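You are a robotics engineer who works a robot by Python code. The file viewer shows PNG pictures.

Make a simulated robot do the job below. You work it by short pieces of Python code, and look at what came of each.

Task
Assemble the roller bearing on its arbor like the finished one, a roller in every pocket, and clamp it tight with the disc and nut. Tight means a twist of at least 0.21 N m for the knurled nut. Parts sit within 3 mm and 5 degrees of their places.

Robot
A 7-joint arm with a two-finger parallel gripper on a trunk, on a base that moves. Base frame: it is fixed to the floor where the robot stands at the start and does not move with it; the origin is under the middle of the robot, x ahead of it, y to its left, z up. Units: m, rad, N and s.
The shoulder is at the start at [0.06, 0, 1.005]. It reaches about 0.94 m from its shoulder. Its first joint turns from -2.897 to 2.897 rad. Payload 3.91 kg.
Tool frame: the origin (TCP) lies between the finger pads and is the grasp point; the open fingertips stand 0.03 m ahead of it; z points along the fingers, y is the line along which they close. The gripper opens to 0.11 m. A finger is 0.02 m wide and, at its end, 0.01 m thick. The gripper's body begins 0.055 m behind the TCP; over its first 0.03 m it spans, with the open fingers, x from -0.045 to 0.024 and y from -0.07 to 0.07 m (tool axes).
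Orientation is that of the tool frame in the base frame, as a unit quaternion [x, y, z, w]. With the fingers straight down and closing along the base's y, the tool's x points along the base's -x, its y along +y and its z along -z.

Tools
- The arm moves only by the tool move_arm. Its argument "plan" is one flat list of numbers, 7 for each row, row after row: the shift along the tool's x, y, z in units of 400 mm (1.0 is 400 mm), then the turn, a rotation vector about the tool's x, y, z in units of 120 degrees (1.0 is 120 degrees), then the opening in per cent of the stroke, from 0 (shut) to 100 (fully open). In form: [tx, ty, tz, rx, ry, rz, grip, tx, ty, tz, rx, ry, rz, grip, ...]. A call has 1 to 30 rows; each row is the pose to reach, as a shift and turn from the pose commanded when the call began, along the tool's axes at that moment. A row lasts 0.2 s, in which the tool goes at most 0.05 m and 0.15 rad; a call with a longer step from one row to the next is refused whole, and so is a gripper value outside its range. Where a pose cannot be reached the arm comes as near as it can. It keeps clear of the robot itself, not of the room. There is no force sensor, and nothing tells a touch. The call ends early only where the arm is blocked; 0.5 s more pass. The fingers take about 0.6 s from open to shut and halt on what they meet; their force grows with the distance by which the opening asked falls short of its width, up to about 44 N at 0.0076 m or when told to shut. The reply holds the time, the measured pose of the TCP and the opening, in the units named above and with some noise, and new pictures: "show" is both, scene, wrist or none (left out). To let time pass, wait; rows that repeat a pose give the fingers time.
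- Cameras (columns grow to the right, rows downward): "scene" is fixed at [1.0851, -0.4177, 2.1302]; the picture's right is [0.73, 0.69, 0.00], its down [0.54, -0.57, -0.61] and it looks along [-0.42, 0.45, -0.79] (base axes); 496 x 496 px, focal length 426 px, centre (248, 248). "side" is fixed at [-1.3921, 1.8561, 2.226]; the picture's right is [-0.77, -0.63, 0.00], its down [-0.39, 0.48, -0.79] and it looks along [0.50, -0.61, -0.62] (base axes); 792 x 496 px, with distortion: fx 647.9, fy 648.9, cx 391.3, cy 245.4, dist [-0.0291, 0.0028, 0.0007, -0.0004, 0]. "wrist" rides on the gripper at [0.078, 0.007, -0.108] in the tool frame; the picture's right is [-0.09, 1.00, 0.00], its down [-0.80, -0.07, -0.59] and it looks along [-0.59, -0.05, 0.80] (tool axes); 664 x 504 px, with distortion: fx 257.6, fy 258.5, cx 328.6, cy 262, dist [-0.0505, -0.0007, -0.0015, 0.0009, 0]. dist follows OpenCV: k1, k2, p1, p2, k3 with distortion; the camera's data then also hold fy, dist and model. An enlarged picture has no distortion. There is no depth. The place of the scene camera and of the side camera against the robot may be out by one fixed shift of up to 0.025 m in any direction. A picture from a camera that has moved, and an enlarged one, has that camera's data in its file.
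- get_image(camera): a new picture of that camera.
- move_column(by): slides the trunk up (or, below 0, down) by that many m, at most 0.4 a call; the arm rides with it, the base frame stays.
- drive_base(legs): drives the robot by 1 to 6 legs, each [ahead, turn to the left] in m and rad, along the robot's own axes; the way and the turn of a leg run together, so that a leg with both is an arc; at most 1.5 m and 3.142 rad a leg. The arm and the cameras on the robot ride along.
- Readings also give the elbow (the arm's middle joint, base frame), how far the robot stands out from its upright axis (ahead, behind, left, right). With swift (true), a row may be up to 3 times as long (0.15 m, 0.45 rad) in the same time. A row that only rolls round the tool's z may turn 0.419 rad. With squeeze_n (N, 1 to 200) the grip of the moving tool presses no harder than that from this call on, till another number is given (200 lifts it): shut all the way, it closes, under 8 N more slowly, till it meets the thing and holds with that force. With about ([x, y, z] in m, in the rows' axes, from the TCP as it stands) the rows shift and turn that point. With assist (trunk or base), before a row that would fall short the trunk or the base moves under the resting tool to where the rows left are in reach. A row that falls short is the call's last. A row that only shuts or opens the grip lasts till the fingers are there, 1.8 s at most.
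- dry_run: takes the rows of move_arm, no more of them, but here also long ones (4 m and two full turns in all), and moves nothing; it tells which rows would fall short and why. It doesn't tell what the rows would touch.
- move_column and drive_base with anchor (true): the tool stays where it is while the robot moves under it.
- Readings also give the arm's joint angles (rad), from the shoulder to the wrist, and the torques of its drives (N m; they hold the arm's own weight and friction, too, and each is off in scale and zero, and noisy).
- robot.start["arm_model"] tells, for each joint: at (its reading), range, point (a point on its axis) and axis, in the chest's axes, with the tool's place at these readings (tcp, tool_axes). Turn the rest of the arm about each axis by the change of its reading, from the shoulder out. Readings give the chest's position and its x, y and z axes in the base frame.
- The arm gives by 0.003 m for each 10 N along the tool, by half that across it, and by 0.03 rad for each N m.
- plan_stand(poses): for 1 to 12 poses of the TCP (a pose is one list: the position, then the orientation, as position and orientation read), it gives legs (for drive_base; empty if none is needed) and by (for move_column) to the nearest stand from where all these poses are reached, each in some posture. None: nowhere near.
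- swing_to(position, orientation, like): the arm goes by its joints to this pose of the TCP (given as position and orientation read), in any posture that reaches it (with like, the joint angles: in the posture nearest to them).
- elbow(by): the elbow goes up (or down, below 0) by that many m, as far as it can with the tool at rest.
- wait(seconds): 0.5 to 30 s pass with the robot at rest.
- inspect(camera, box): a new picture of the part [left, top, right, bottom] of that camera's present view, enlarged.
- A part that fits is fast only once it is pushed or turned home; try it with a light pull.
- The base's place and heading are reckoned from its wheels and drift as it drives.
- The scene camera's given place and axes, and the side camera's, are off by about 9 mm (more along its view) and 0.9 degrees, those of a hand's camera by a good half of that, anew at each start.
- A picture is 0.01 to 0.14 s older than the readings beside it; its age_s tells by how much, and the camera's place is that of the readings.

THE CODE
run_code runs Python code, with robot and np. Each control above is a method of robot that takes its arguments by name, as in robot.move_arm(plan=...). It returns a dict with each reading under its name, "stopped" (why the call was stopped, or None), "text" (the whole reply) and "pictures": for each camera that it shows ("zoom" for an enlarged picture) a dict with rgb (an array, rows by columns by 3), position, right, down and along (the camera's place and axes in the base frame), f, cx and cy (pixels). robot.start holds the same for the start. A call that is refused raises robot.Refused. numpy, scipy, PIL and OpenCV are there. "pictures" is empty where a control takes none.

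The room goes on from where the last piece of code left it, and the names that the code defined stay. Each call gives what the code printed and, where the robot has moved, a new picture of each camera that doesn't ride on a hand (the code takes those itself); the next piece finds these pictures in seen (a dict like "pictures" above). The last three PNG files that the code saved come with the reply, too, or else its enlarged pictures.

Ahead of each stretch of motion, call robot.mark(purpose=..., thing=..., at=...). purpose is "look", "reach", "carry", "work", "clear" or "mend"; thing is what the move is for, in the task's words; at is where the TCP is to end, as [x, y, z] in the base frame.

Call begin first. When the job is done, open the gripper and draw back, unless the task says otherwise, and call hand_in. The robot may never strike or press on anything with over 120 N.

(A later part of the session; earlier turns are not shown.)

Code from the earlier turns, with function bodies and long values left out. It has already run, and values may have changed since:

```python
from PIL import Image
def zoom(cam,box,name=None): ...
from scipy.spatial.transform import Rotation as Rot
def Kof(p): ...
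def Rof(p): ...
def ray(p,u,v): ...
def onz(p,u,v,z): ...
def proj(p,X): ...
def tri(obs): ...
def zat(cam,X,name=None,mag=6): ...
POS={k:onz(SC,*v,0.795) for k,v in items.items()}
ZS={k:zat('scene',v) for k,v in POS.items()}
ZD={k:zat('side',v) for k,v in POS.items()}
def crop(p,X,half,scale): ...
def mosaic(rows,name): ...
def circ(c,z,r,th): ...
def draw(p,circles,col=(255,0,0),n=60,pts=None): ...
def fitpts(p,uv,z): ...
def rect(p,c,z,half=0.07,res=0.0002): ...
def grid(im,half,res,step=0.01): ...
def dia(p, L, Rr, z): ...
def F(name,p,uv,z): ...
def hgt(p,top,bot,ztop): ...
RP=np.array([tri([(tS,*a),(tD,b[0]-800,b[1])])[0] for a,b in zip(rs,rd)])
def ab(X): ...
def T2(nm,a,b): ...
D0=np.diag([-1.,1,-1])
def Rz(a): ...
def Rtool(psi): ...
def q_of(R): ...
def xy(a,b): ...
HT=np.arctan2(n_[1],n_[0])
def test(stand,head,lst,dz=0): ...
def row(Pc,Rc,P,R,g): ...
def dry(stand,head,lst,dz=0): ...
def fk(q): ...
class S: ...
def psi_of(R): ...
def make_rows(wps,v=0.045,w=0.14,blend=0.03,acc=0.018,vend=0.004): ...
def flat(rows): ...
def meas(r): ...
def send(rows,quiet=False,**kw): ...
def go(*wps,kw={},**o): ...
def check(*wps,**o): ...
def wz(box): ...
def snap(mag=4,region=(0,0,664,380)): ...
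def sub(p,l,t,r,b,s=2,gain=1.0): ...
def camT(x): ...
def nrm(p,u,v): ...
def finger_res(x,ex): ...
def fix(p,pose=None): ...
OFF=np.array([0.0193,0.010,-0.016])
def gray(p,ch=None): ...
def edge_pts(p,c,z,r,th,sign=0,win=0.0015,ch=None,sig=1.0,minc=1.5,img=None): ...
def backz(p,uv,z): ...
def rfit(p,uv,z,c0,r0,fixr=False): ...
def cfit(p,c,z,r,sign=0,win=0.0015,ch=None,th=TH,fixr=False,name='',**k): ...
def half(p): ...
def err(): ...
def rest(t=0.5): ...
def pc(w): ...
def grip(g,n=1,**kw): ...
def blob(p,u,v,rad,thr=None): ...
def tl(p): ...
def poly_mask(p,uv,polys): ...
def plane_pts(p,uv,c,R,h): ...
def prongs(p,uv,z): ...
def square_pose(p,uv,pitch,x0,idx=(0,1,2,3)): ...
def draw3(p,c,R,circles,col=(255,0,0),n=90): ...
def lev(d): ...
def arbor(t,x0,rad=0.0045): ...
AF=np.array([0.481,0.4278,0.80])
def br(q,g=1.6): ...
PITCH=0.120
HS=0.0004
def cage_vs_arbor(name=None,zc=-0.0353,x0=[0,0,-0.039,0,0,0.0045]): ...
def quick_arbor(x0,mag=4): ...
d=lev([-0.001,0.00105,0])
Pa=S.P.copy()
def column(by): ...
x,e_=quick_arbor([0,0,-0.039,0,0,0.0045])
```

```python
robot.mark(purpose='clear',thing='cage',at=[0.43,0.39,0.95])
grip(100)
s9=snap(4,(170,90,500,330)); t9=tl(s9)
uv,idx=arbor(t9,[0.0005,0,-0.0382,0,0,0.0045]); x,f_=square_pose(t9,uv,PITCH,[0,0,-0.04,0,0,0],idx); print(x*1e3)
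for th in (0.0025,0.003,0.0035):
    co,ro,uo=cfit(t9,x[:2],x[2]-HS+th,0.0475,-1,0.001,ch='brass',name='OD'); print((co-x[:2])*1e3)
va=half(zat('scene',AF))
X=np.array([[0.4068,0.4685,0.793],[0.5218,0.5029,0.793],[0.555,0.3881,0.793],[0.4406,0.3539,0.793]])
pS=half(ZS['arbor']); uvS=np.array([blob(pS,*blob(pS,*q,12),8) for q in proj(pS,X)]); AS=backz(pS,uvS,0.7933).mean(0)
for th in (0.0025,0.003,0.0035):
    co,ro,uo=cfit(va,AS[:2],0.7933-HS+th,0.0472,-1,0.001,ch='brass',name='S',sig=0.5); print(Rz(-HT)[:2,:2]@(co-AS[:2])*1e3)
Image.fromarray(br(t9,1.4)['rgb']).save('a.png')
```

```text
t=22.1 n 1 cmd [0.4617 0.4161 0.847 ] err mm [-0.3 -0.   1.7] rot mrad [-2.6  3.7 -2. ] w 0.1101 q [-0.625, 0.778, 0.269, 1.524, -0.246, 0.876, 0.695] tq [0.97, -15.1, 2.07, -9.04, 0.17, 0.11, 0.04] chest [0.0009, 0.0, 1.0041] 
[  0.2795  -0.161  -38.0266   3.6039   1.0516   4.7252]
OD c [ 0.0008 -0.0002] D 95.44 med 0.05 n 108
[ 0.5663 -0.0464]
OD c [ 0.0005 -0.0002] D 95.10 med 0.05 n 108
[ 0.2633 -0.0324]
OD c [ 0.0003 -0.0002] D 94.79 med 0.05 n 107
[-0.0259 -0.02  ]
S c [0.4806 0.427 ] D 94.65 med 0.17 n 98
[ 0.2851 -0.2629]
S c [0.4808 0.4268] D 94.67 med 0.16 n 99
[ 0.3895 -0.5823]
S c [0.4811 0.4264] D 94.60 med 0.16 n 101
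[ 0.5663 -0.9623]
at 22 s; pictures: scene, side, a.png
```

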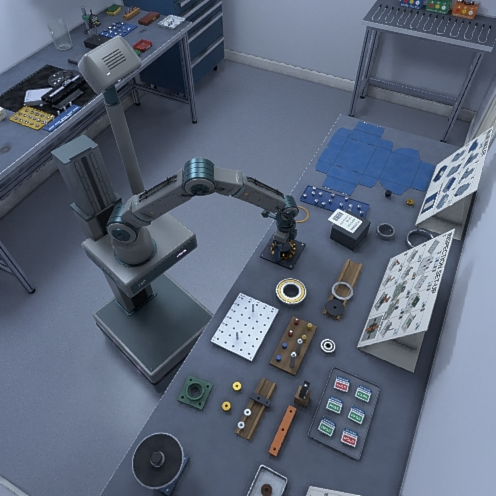

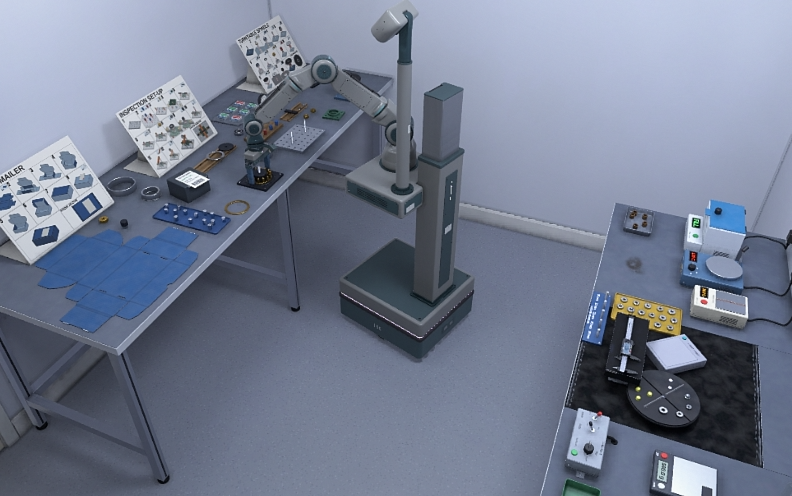

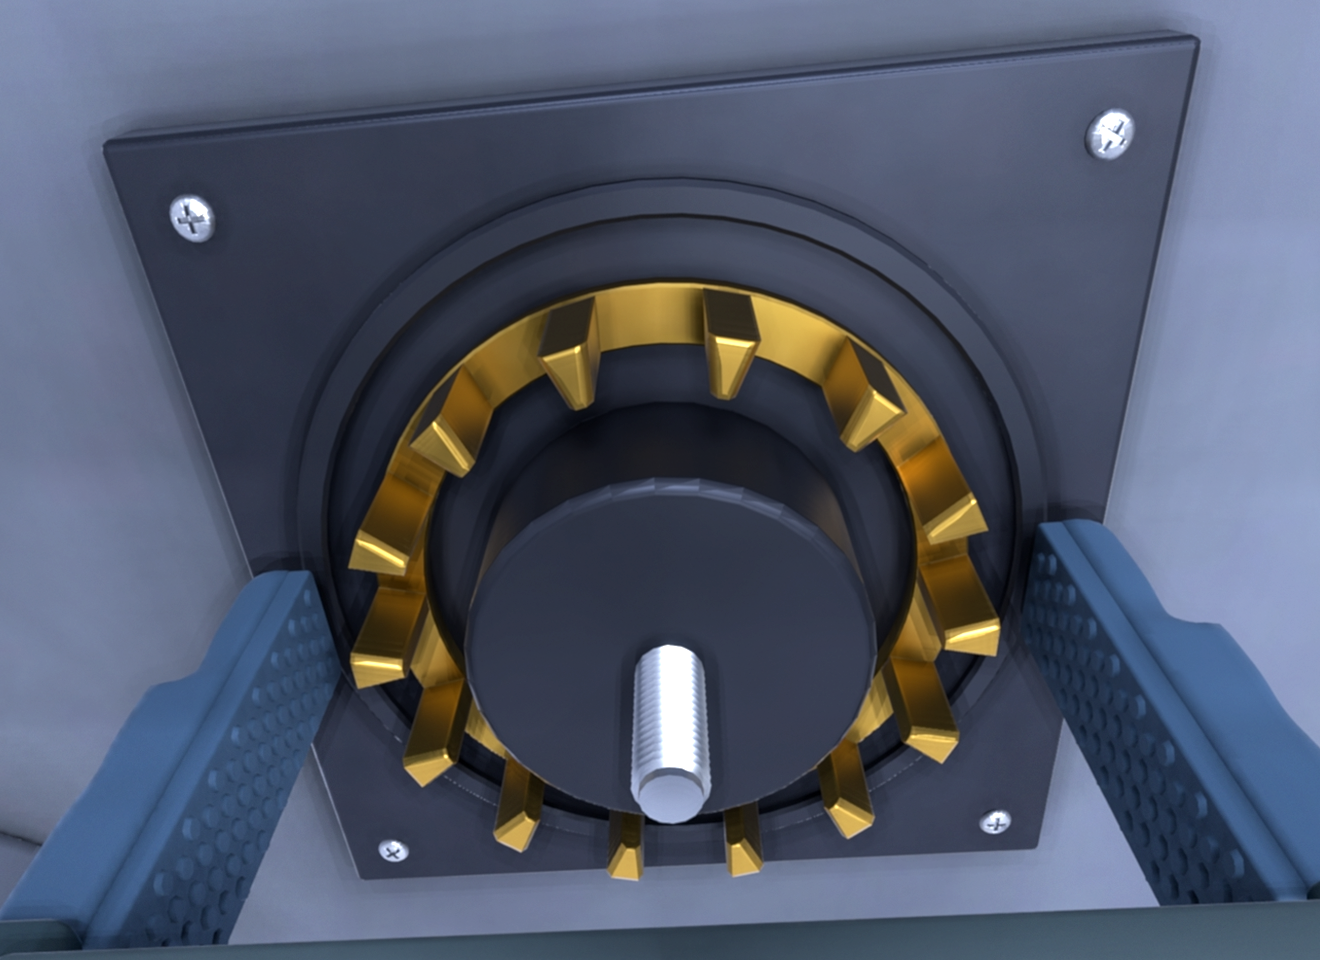

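```python
tgt=xy(0.25,0.52); Rr=0.12
def legs_for(th1):
    dphi=HT-th1; cen=tgt+Rr*np.array([np.sin(HT),-np.cos(HT)]); st=cen+Rr*np.array([-np.sin(th1),np.cos(th1)]); return st,dphi
th1=1.7
for _ in range(20): st,dphi=legs_for(th1); th1=np.arctan2(st[1],st[0])
legs=[[0,float(th1)],[float(np.linalg.norm(st)),0],[float(-dphi*Rr),float(dphi)]]; print(legs)
robot.mark(purpose='clear',thing='cage',at=[0.46,0.12,0.98])
go(dict(p=S.P+[0,0,0.09],b=0.04,v=0.035),dict(p=[0.46,0.12,0.98],psi=0.0))
def drive(legs,**kw):
    o0=np.array(S.last['robot x, y, heading']); c0=np.array(S.last['chest position']); A0=np.array(S.last['chest axes'])
    r=robot.drive_base(legs=legs,**kw); S.last=r
    c1=np.array(r['chest position']); A1=np.array(r['chest axes'])
    dh=np.arctan2(A1[0,1],A1[0,0])-np.arctan2(A0[0,1],A0[0,0])
    if not kw.get('anchor'):
        S.P=c1+Rz(dh)@(S.P-c0); S.R=Rz(dh)@S.R
    p,R=meas(r); print(r['text']); print('err',(p-S.P)*1e3,Rot.from_matrix(R@S.R.T).as_rotvec()*1e3); return r
robot.mark(purpose='reach',thing='inner ring',at=[0.706,0.78,0.845])
r=drive(legs)
```

```text
[[0, 1.5563994797464915], [0.4561115936098697, 0], [0.15233340021774527, -1.269445001814544]]
t=24.7 n 11 cmd [0.46 0.12 0.98] err mm [ 1.3 -2.7  2.6] rot mrad [4. 0. 6.] w 0.1101 q [-0.108, 0.211, 0.197, 2.007, -0.045, 0.927, 0.325] tq [0.0, -8.35, 0.34, -9.97, 0.0, 0.24, 0.1] chest [0.0003, 0.0, 1.004] 
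time_s: 34.4
position: [0.5055, 0.8282, 0.9823]
orientation: [-0.145, 0.989, 0.0, -0.001]
width: 0.1101
joint angles: [-0.112, 0.213, 0.197, 2.007, -0.049, 0.927, 0.337]
joint torques: [0.24, -8.45, 0.33, -9.84, 0.01, 0.09, 0.11]
elbow: [0.2594, 0.6471, 1.3687]
trunk travel left (down, up): [-0.449, 0.161]
robot x, y, heading: [0.0975, 0.5815, 0.29]
stands out: [0.516, 0.259, 0.258, 0.258]
chest position: [0.0987, 0.5815, 1.0033]
chest axes: [[0.9568, 0.2909, -0.0002], [-0.2909, 0.9568, -0.0001], [0.0001, 0.0002, 1.0]]
err [ 1.8851 -1.8317  3.    ] [-0.2942  1.9791 -4.0027]
at 34 s; pictures: scene, side
```

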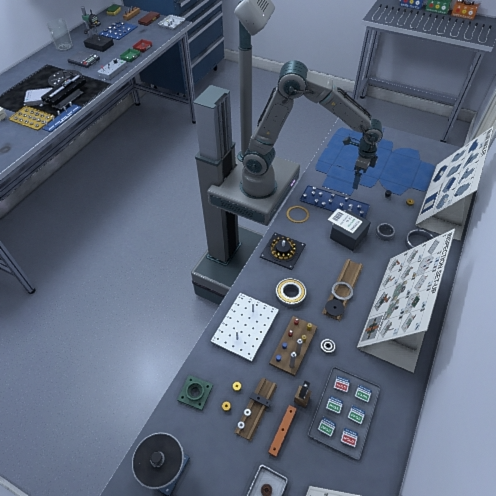

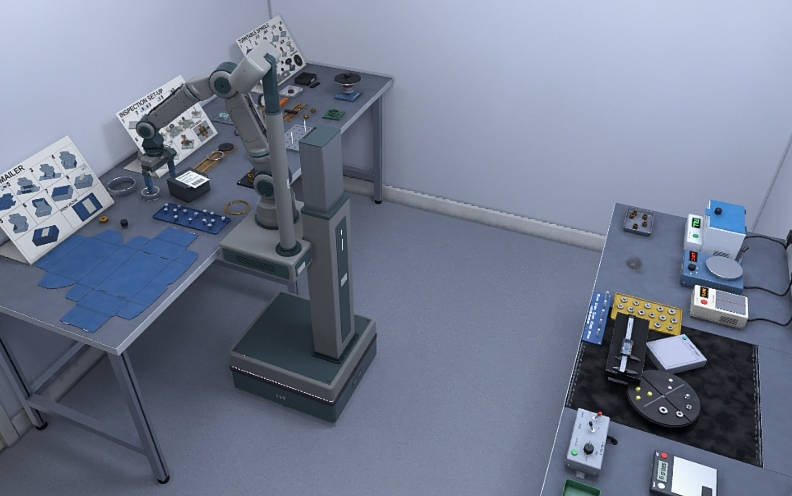

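```python
s10=snap(3,(0,60,664,350)); a10=fix(s10)
Image.fromarray(s10['rgb']).save('a.png')
```

```text
at 34 s; pictures: a.png
```

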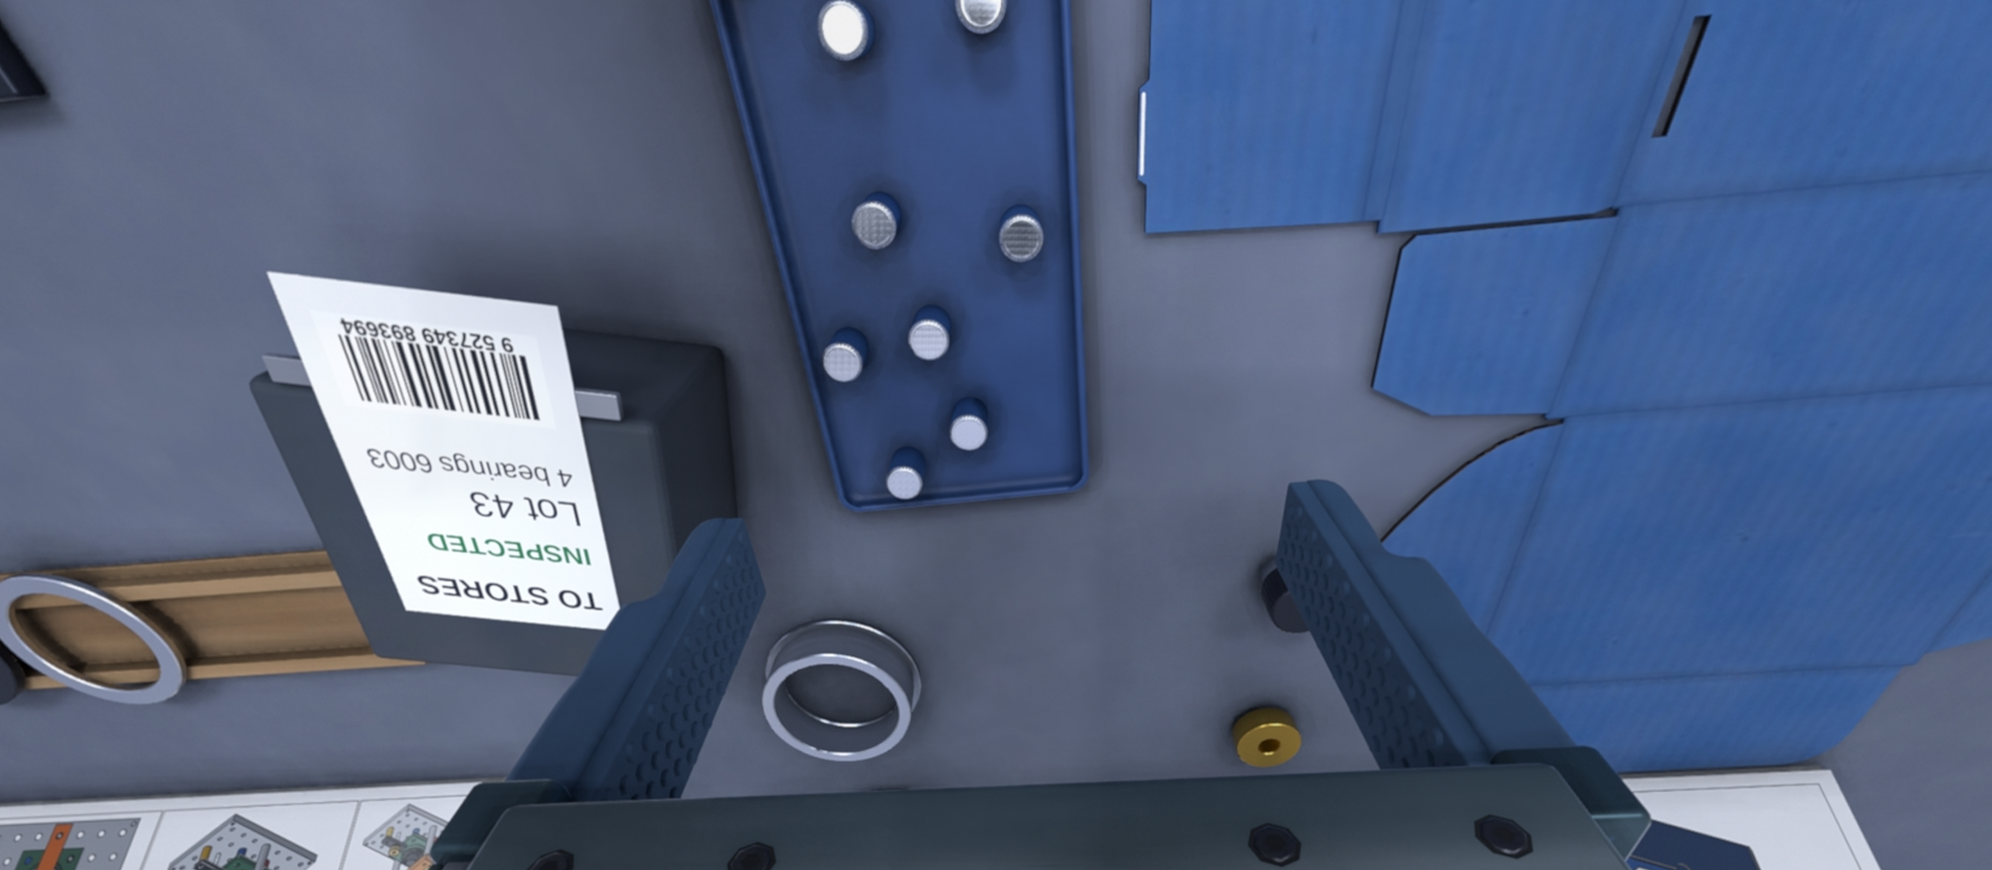

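```python
c0=backz(a10,np.array([[838,705.]]),0.823)[0]
cI,rI,_=cfit(a10,c0[:2],0.823,0.0357,-1,0.002,name='race'); cfit(a10,c0[:2],0.823,0.030,1,0.002,name='bore')
rp=backz(a10,np.array([(904,481),(968,431),(843,362),(929,339),(1021,237),(874,224),(842,29),(980,7.)]),0.8215)
ref=RP[[13,12,11,10,9,8,6,7]]
def rigid2(A,B):
    a,b=A.mean(0),B.mean(0); H=(A-a).T@(B-b); th=np.arctan2(H[0,1]-H[1,0],H[0,0]+H[1,1]); R=Rz(th)[:2,:2]; return R,b-R@a,th
Rf,tf,th=rigid2(ref[:,:2],rp[:,:2]); print(th,(ref[:,:2]@Rf.T+tf-rp[:,:2])*1e3,(rp[:,:2]-ref[:,:2]).mean(0))
def F2(X): return Rf@np.array(X[:2])+tf
print('inner',F2([0.7271,0.7872]),'arbor',F2([0.481,0.4278]),'outer',F2([0.861,0.8355]),'nut',F2([0.7146,1.0065]),backz(a10,np.array([[1268,744.]]),0.812))
print('box corners',backz(a10,np.array([(252,380),(655,422),(378,655.)]),0.865), tri([(crop(ZS['box'],POS['box']+[0,0,0.02],160,2),581,290),(crop(ZD['box'],POS['box']+[0,0,0.02],160,2),58,190)])[0]-OFF)
Image.fromarray(grid(rect(a10,cI,0.823,0.15,0.0004),0.15,0.0004)).save('a.png')
```

```text
race c [0.694  0.7868] D 70.89 med 0.07 n 180
bore c [0.6917 0.7869] D 62.58 med 0.09 n 128
0.008884595973616911 [[ 0.0895  0.1469]
 [ 0.3042  0.188 ]
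 [-0.249  -0.0402]
 [-0.2125 -0.0296]
 [ 0.7071 -0.1706]
 [ 0.1615 -0.0859]
 [ 0.0192  0.2138]
 [-0.8201 -0.2225]] [-0.032  -0.0029]
inner [0.6952 0.7861] arbor [0.4523 0.4246] outer [0.8287 0.8356] nut [0.6807 1.0053] [[0.6798 1.0054 0.812 ]]
box corners [[0.5523 0.6024 0.865 ]
 [0.5397 0.7227 0.865 ]
 [0.6621 0.6125 0.865 ]] [0.6551 0.7251 0.8714]
at 34 s; pictures: a.png
```

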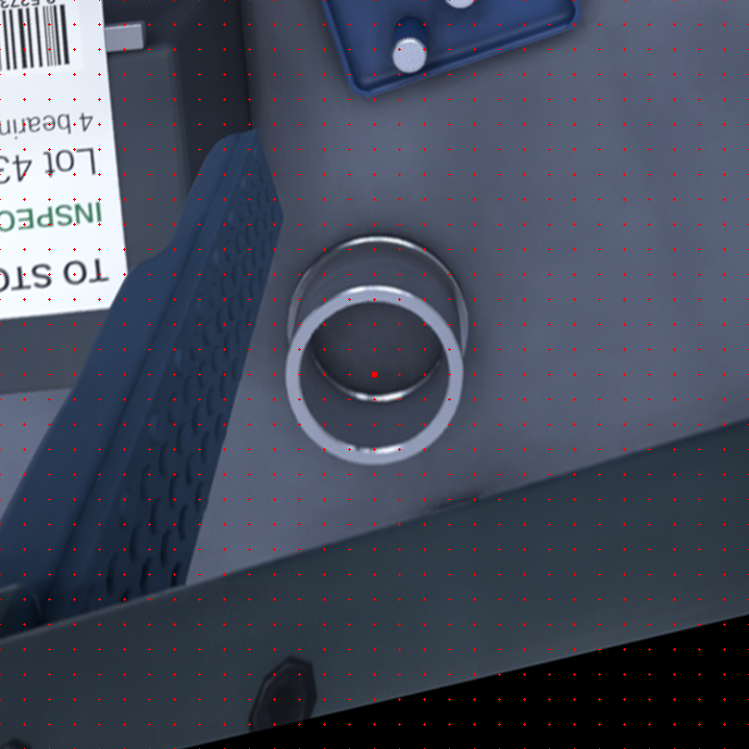

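```python
HD=np.arctan2(S.last['chest axes'][0][1],S.last['chest axes'][0][0])
S.eb=np.array([0.0008,-0.0008,0.002])   # running mean of (measured - commanded)
def to(p): return np.array(p,float)-S.eb
go(dict(p=to([cI[0]-0.015,cI[1]+0.004,0.94]),psi=HD,g=pc(0.092),b=0.05),dict(p=to([*cI,0.872]),v=0.03))
s11=snap(4,(220,110,450,300)); a11=fix(s11); t11=tl(s11)
for z in (0.822,0.823,0.824):
    cI,rI,_=cfit(a11,cI,z,0.0357,-1,0.003,name='race %.3f'%z)
Image.fromarray(br(s11,1.3)['rgb']).save('a.png')
```

```text
t=36.4 n 8 cmd [0.6932 0.7876 0.87  ] err mm [-0.2 -2.7  1.3] rot mrad [ 6.2 -1.1 -2. ] w 0.093 q [0.038, 0.703, 0.112, 1.557, -0.086, 0.885, 0.103] tq [0.85, -14.81, 0.56, -8.98, 0.05, 0.05, 0.07] chest [0.0986, 0.5815, 1.0033] 
race 0.822 c [0.6922 0.7838] D 70.11 med 0.09 n 8
race 0.823 c [-11.0824  30.9621] D 64857.28 med 0.09 n 15
Traceback (most recent call last):
  File "code45", line 8, in <module>
    cI,rI,_=cfit(a11,cI,z,0.0357,-1,0.003,name='race %.3f'%z)
            ~~~~^^^^^^^^^^^^^^^^^^^^^^^^^^^^^^^^^^^^^^^^^^^^^
  File "code23", line 28, in cfit
    uv=edge_pts(p,c,z,r,th,sign,w_,ch,**k); c,r,e,n=rfit(p,uv,z,c,r,fixr)
                                                    ~~~~^^^^^^^^^^^^^^^^^
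  File "code23", line 21, in rfit
    P=backz(p,uv,z)[:,:2]
      ~~~~~^^^^^^^^
  File "code23", line 18, in backz
    uv=np.atleast_2d(uv); d=np.c_[(uv[:,0]-p['cx'])/p['f'],(uv[:,1]-p['cy'])/p.get('fy',p['f']),np.ones(len(uv))]@Rof(p)
                                   ~~^^^^^
IndexError: index 0 is out of bounds for axis 1 with size 0
at 37 s; pictures: scene, side, 257_zoom.png, 258_zoom.png, 259_zoom.png
```

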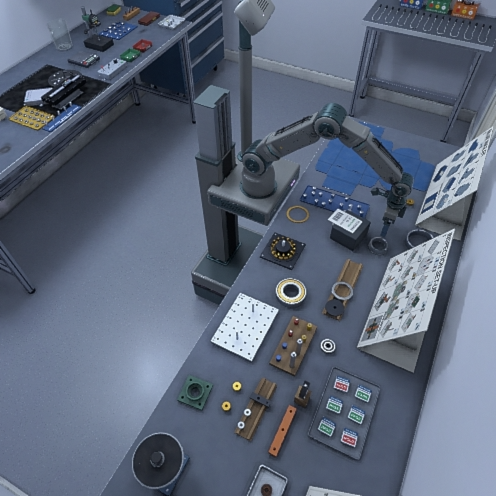

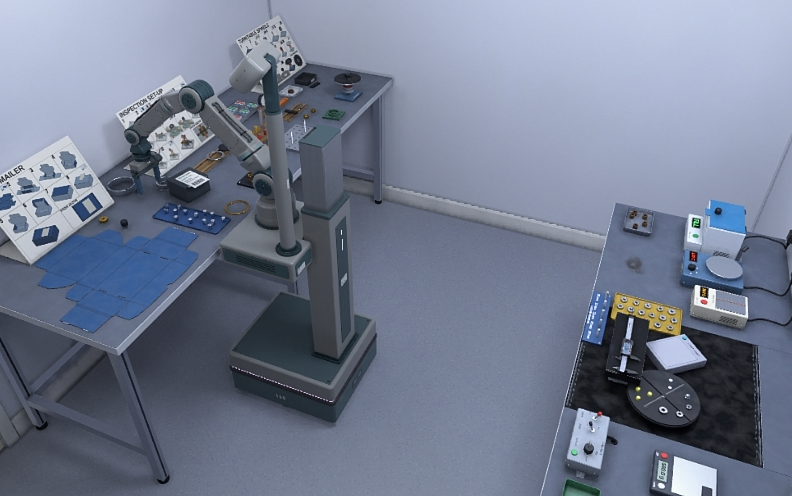

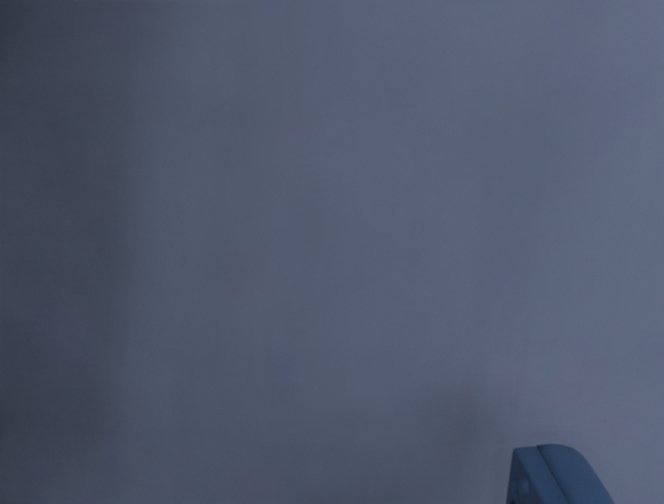

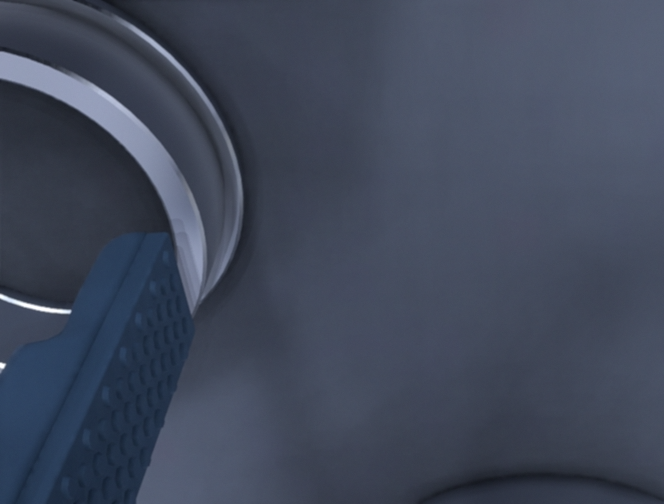

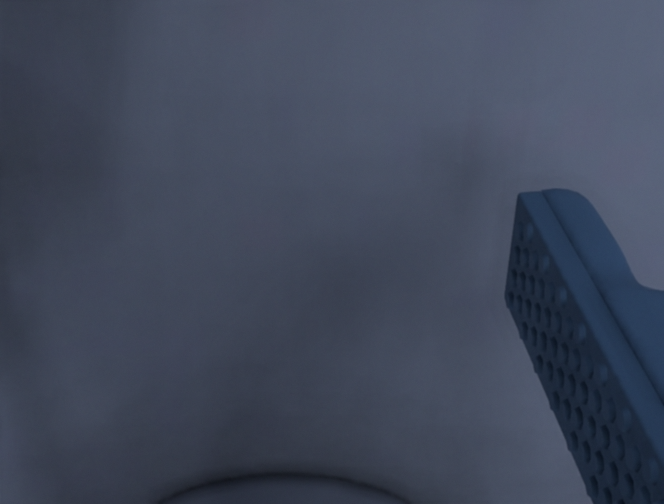

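```python
s12=snap(3,(60,90,560,350)); a12=fix(s12)
Image.fromarray(br(s12,1.3)['rgb']).save('a.png')
zq=zoom('scene',[330,195,430,295],'b.png')
zq2=zoom('side',[90,140,250,240],'c.png')
```

```text
at 37 s; pictures: a.png, b.png, c.png
```

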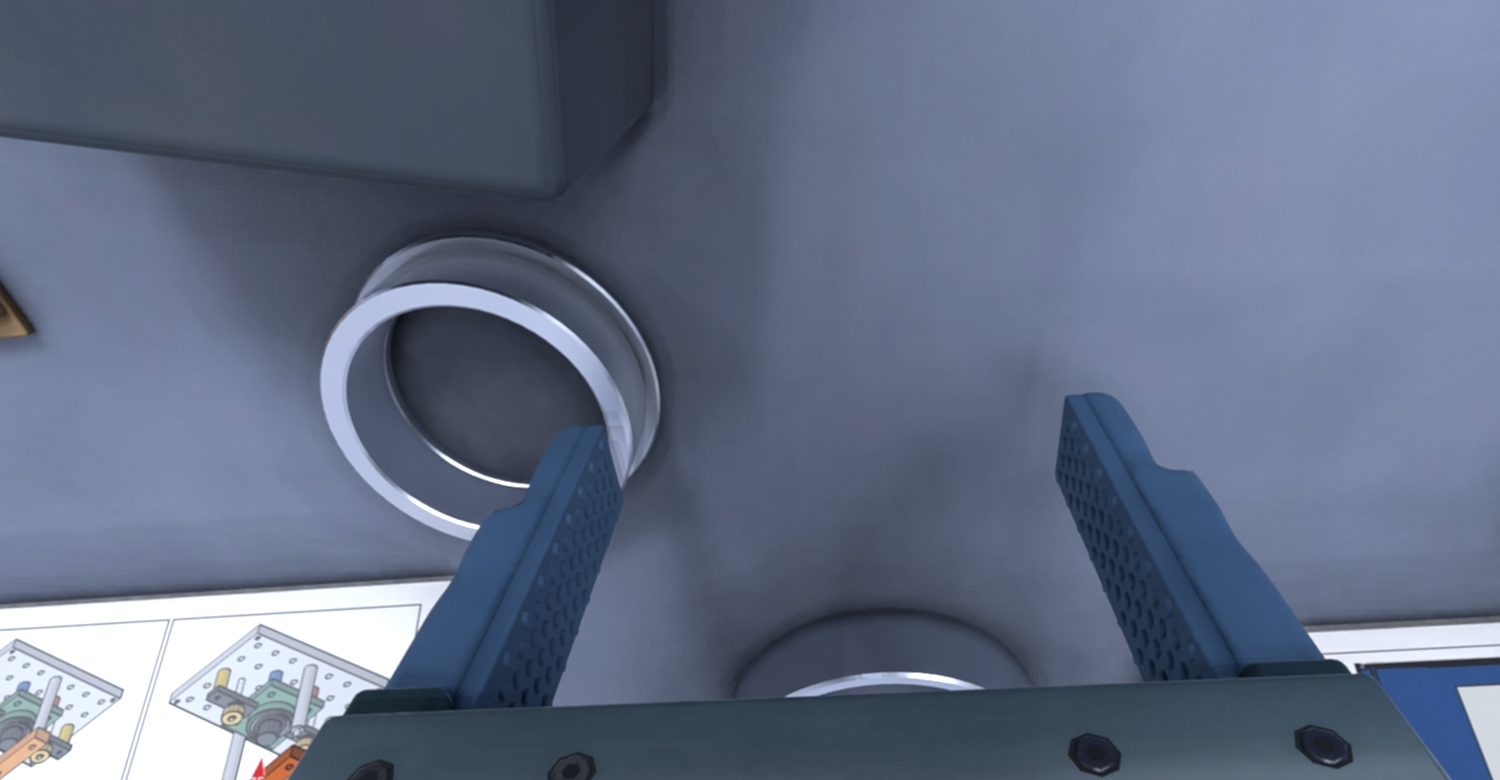

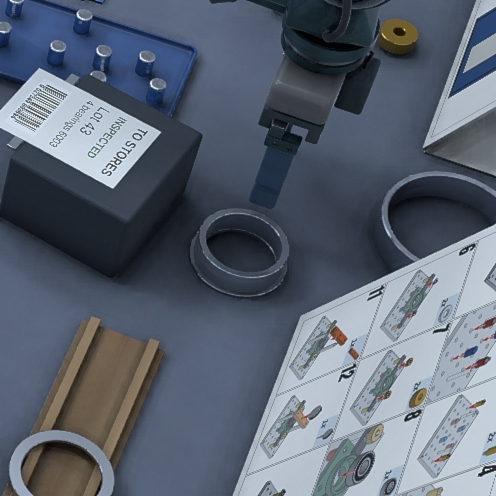

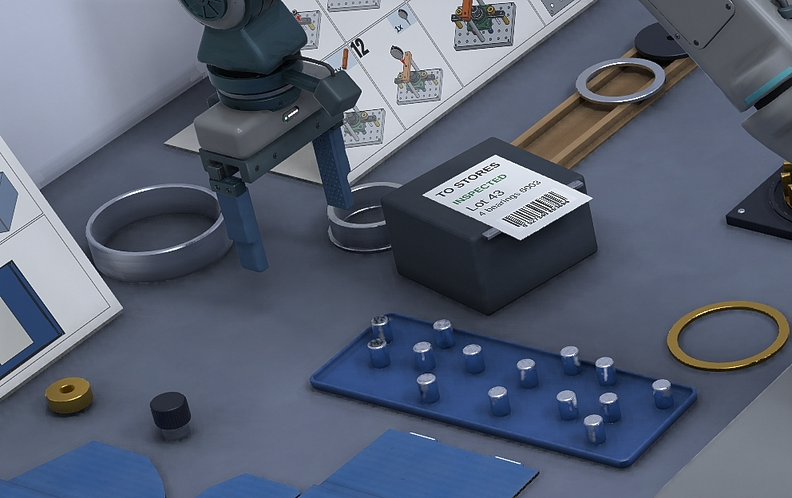

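```python
c0=fitpts(a12,[(321,385),(440,283),(632,440),(440,530)],0.823)[0]
for z in (0.822,0.823,0.824):
    cI,rI,_=cfit(a12,c0,z,0.0357,-1,0.002,name='race %.3f'%z)
cI,rI,_=cfit(a12,c0,0.823,0.0357,-1,0.002,name='race'); print(ab(cI))
for nm,uv,z in [('box top corner',(555,195),0.871),('box edge',(100,148),0.871),('card corner',(452,578),0.80),('card edge',(100,598),0.80)]:
    X=backz(a12,np.array([uv],float),z)[0]; print(nm,X,Rz(-HD)[:2,:2]@(X[:2]-cI))
th_=np.radians(np.arange(110,230,2.))
cfit(a12,cI,0.8025,0.0386,-1,0.0012,th=th_,name='flange');
```

```text
race 0.822 c [0.7169 0.7055] D 71.40 med 0.11 n 144
race 0.823 c [0.7162 0.7059] D 70.95 med 0.11 n 144
race 0.824 c [0.7155 0.7062] D 70.51 med 0.11 n 144
race c [0.7162 0.7059] D 70.95 med 0.11 n 144
[0.8866 0.4742]
box top corner [0.6439 0.7346 0.871 ] [-0.0608  0.0485]
box edge [0.6507 0.6759 0.871 ] [-0.0714 -0.0096]
card corner [0.7888 0.6868 0.8   ] [ 0.0639 -0.0393]
card edge [0.8225 0.5757 0.8   ] [ 0.0638 -0.1555]
flange c [0.7158 0.7063] D 76.40 med 0.10 n 60
at 37 s; pictures: none, as the robot has not moved
```

```python
cI=np.array([0.7167,0.7056]); S.eb=np.array([0.0005,-0.0015,0.0017])
robot.mark(purpose='reach',thing='inner ring',at=[0.7167,0.7056,0.845])
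go(dict(p=to([*cI,0.866]),v=0.035))
s13=snap(4,(220,110,450,300)); a13=fix(s13); t13=tl(s13)
Image.fromarray(br(s13,1.3)['rgb']).save('a.png')
c1,r1,_=cfit(a13,cI,0.8225,0.0357,-1,0.003,name='race')
for z in (-0.043,-0.044,-0.045): cfit(t13,[0,0],z,0.0357,-1,0.004,name='tool race')
```

```text
t=38.0 n 4 cmd [0.7162 0.7071 0.8643] err mm [-0.8 -3.5  3. ] rot mrad [ 7.9  1.2 -4. ] w 0.093 q [0.183, 0.712, 0.105, 1.555, -0.08, 0.878, -0.051] tq [0.23, -15.04, 0.33, -9.27, 0.01, 0.0, 0.12] chest [0.0988, 0.5815, 1.0033] 
race c [0.7167 0.7055] D 70.81 med 0.05 n 180
tool race c [0.0003 0.001 ] D 70.42 med 0.06 n 180
tool race c [0.0009 0.0009] D 70.89 med 0.06 n 180
tool race c [0.0015 0.0009] D 71.34 med 0.07 n 180
at 38 s; pictures: scene, side, a.png
```

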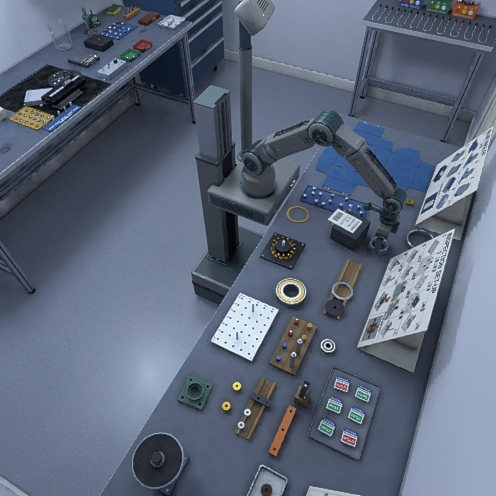

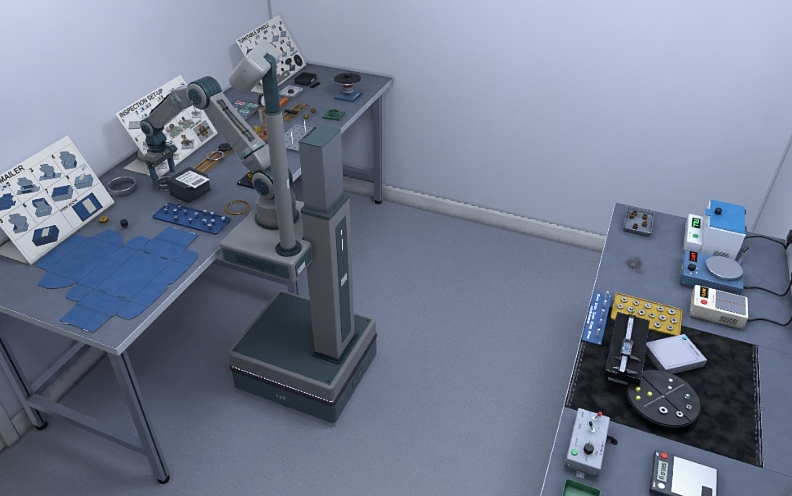

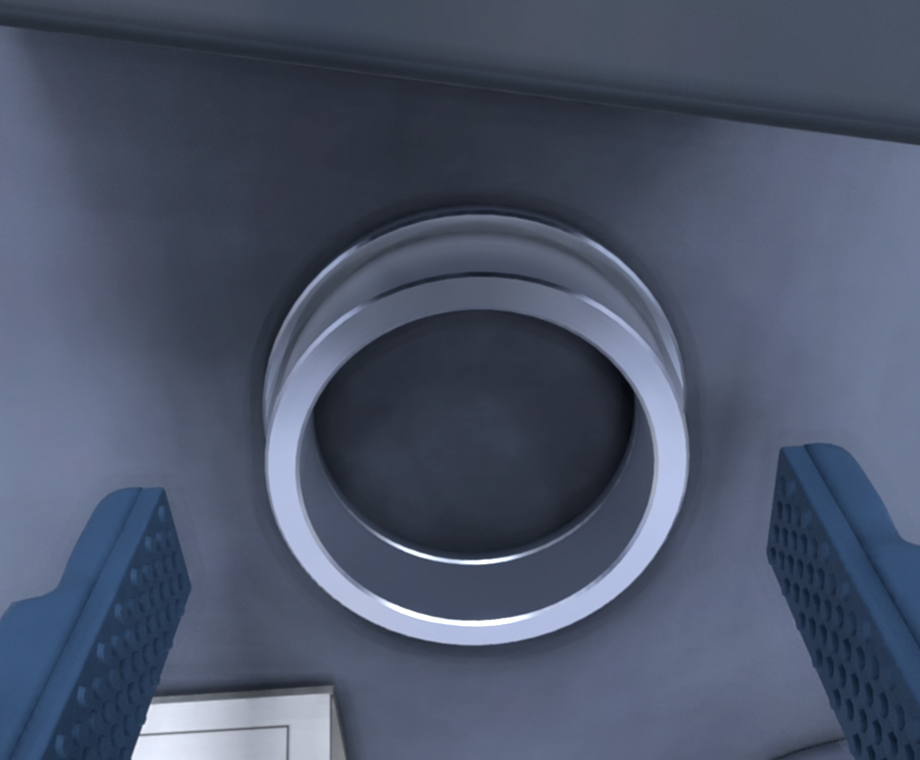

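```python
S.eb=np.array([0.0,-0.0025,0.002])
go(dict(p=to([0.7167,0.7055,0.8450]),v=0.015))
grip(0,squeeze_n=35)
s14=snap(4,(220,130,450,330)); t14=tl(s14)
Image.fromarray(br(s14,1.3)['rgb']).save('a.png')
for z in (-0.021,-0.022,-0.023): cfit(t14,[0,0],z,0.0355,-1,0.003,name='tool race')
```

```text
t=38.7 n 2 cmd [0.7167 0.708  0.843 ] err mm [ 0.3 -1.8  2. ] rot mrad [ 4.3 -1.4 -2. ] w 0.093 q [0.176, 0.749, 0.101, 1.557, -0.084, 0.84, -0.045] tq [1.17, -14.97, 0.74, -9.12, 0.06, 0.01, 0.0] chest [0.0987, 0.5815, 1.0033] 
t=39.7 n 1 cmd [0.7167 0.708  0.843 ] err mm [ 0.5 -2.   1.8] rot mrad [ 4.   0.6 -2. ] w 0.0709 q [0.175, 0.749, 0.099, 1.557, -0.084, 0.84, -0.044] tq [1.41, -15.3, 0.67, -9.68, 0.09, 0.04, 0.01] chest [0.0987, 0.5815, 1.0033] 
tool race c [-0.0014 -0.0001] D 69.64 med 0.06 n 180
tool race c [-0.0007 -0.0001] D 70.18 med 0.07 n 180
tool race c [-0.0001 -0.0001] D 70.71 med 0.06 n 180
at 40 s; pictures: scene, side, a.png
```

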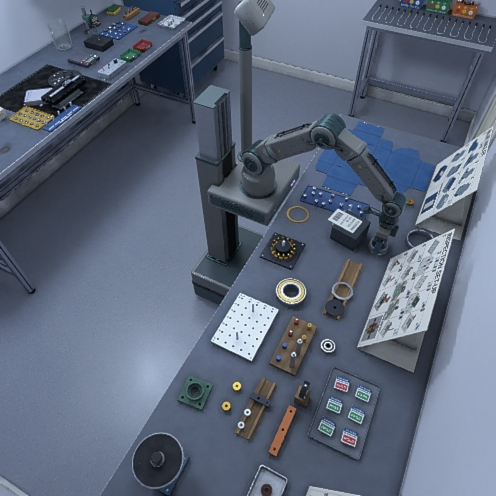

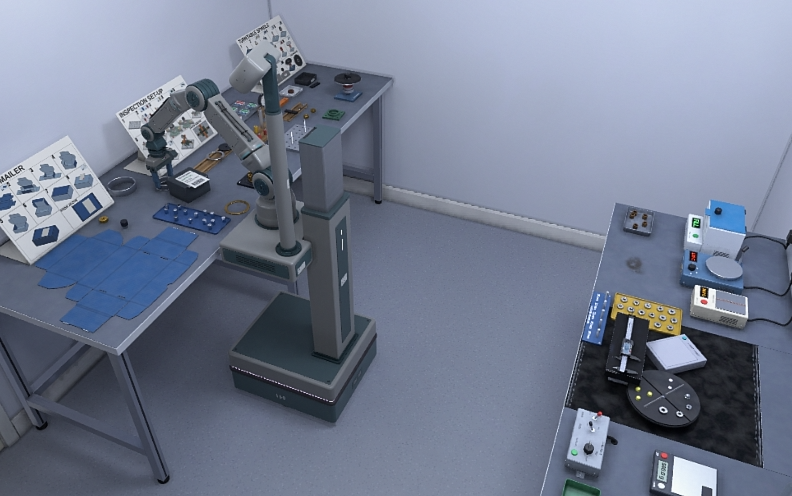

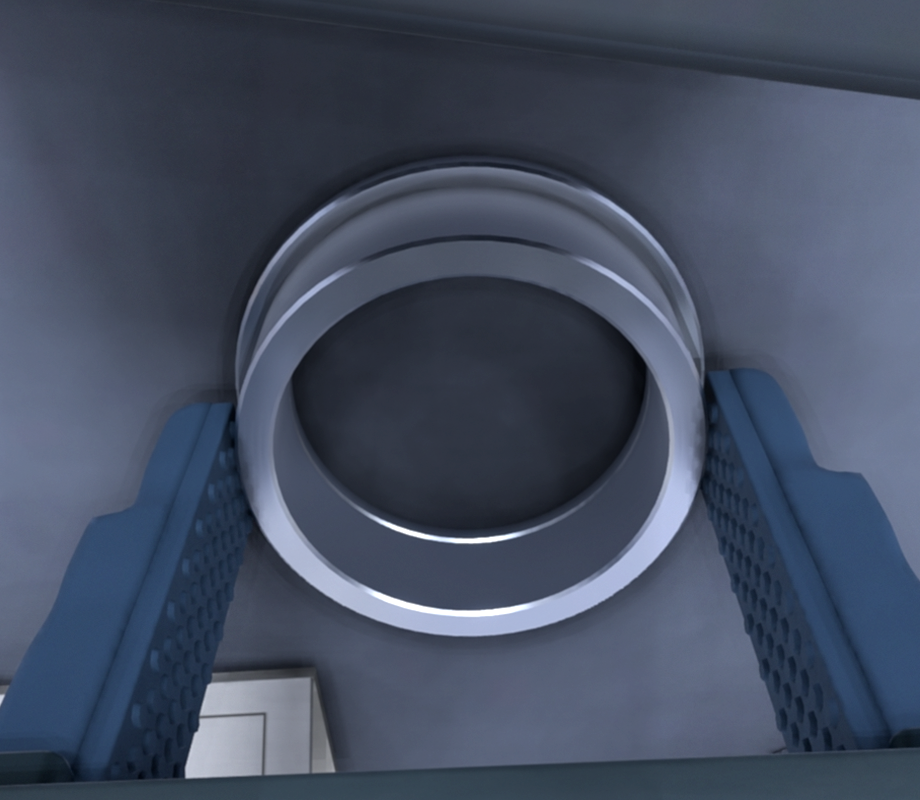

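```python
ARB=F2([0.481,0.4278])
robot.mark(purpose='carry',thing='inner ring',at=[float(ARB[0]),float(ARB[1]),0.864])
wp=[dict(p=S.P+[0,0,0.115],b=0.035,v=0.035),dict(p=to([*ARB,0.955]),b=0.03),dict(p=to([*ARB,0.890]),v=0.025)]
check(*wp); go(*wp)
s15=snap(4,(170,70,500,330)); t15=tl(s15); a15=fix(s15)
Image.fromarray(br(s15,1.4)['rgb']).save('a.png')
for z in (-0.0232,): cfit(t15,[0,0],z,0.0355,-1,0.002,name='tool race')
```

```text
16 every row is in reach
t=43.4 n 16 cmd [0.4523 0.4271 0.888 ] err mm [ 1.1 -0.9  1. ] rot mrad [ 4.   0.6 -2. ] w 0.0709 q [0.73, 0.222, -0.099, 2.337, 0.045, 0.586, -0.862] tq [0.17, -8.83, -0.51, -8.34, -0.03, 0.28, 0.13] chest [0.0988, 0.5813, 1.0033] 
tool race c [-0.0003 -0.0001] D 71.46 med 0.05 n 180
at 43 s; pictures: scene, side, a.png
```

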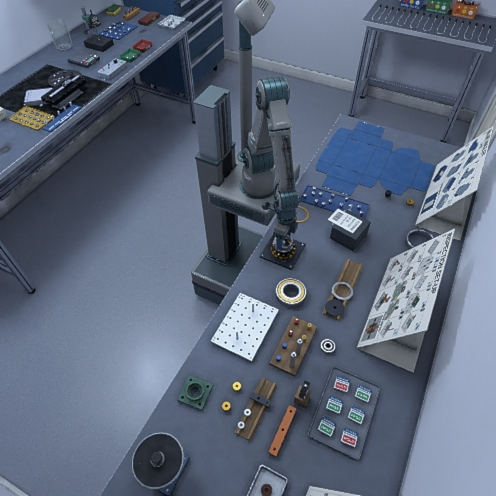

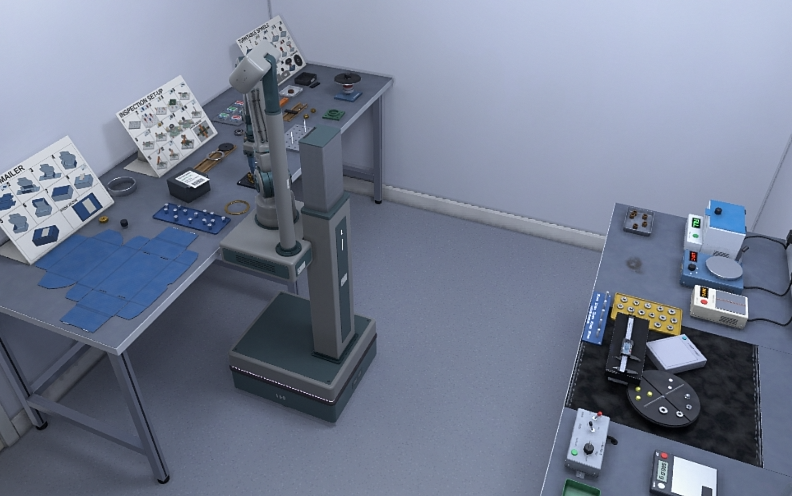

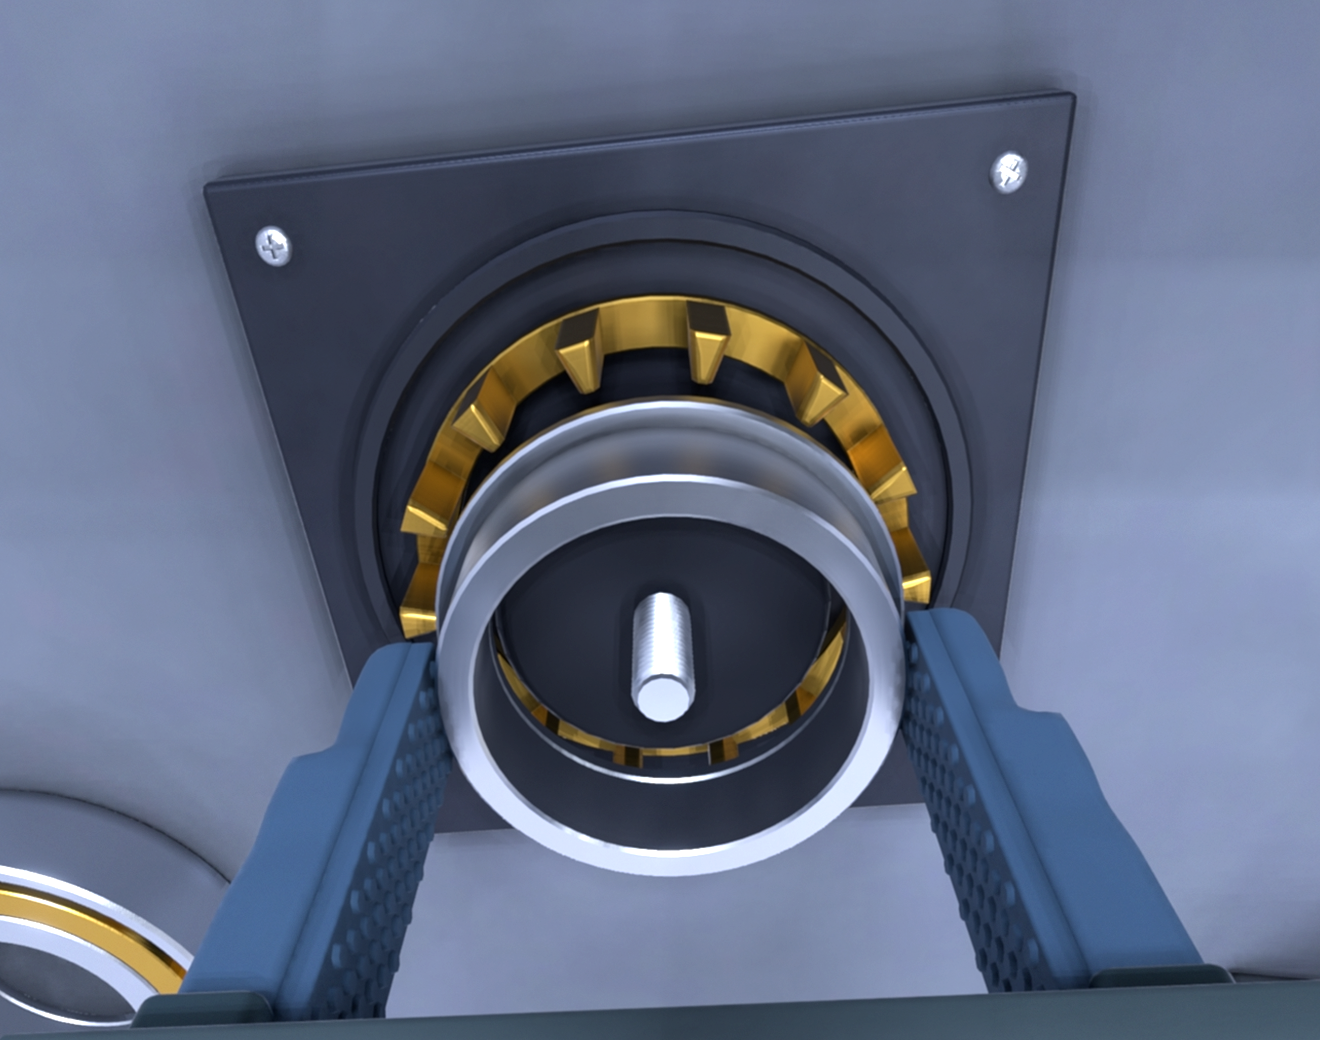

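```python
uv9,idx=arbor(t9,[0.0005,0,-0.0382,0,0,0.0045]); x9,f_=square_pose(t9,uv9,PITCH,[0,0,-0.04,0,0,0],idx)
def Rarb(x): return Rot.from_rotvec([x[3],x[4],0]).as_matrix()@Rz(x[5])
c9=x9[:3]-[0,0,HS]
for h in (0.052,0.053,0.054,0.055): print(h,plane_pts(t9,np.array([[671.5,799.5]]),c9,Rarb(x9),h)*1e3)
q=sub(br(t9,1.7),420,380,920,860,2.5)
Image.fromarray(draw3(q,c9,Rarb(x9),[(0,0.0293),(0.025,0.0293),(0.026,0.0283),(0.026,0.005),(0.0535,0.004)],n=60)).save('a.png')
uv,idx=arbor(t15,[0.001,0,-0.079,0,0,-0.005]); uv=uv[:2]; print(uv)
x,f_=square_pose(t15,uv,PITCH,[0,0,-0.079,0,0,0],(0,1)); print(x*1e3)
print(plane_pts(t15,np.array([[662.5,698.5]]),x[:3]-[0,0,HS],Rarb(x),0.0535)*1e3)
co,ro,uo=cfit(t15,x[:2],x[2]-HS+0.003,0.0475,-1,0.0015,ch='brass',name='cage',th=np.radians(np.arange(100,260,1.)))
cfit(t15,x[:2],x[2]-HS+0.0255,0.029,0,0.0015,name='boss',th=np.radians(np.arange(-70,70,1.)),fixr=True);
```

```text
0.052 [[ 1.9616 -0.0609]]
0.053 [[ 1.0361 -0.0093]]
0.054 [[0.1106 0.0423]]
0.055 [[-0.8149  0.0938]]
[[ 272.5683  245.5887]
 [1009.5576  170.992 ]]
[  0.5741  -1.3173 -79.143    0.       0.      10.0268]
[[0.202 0.097]]
cage c [ 0.0006 -0.0013] D 94.85 med 0.05 n 152
boss c [ 0.0011 -0.0013] D 58.00 med 0.09 n 140
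at 43 s; pictures: a.png
```

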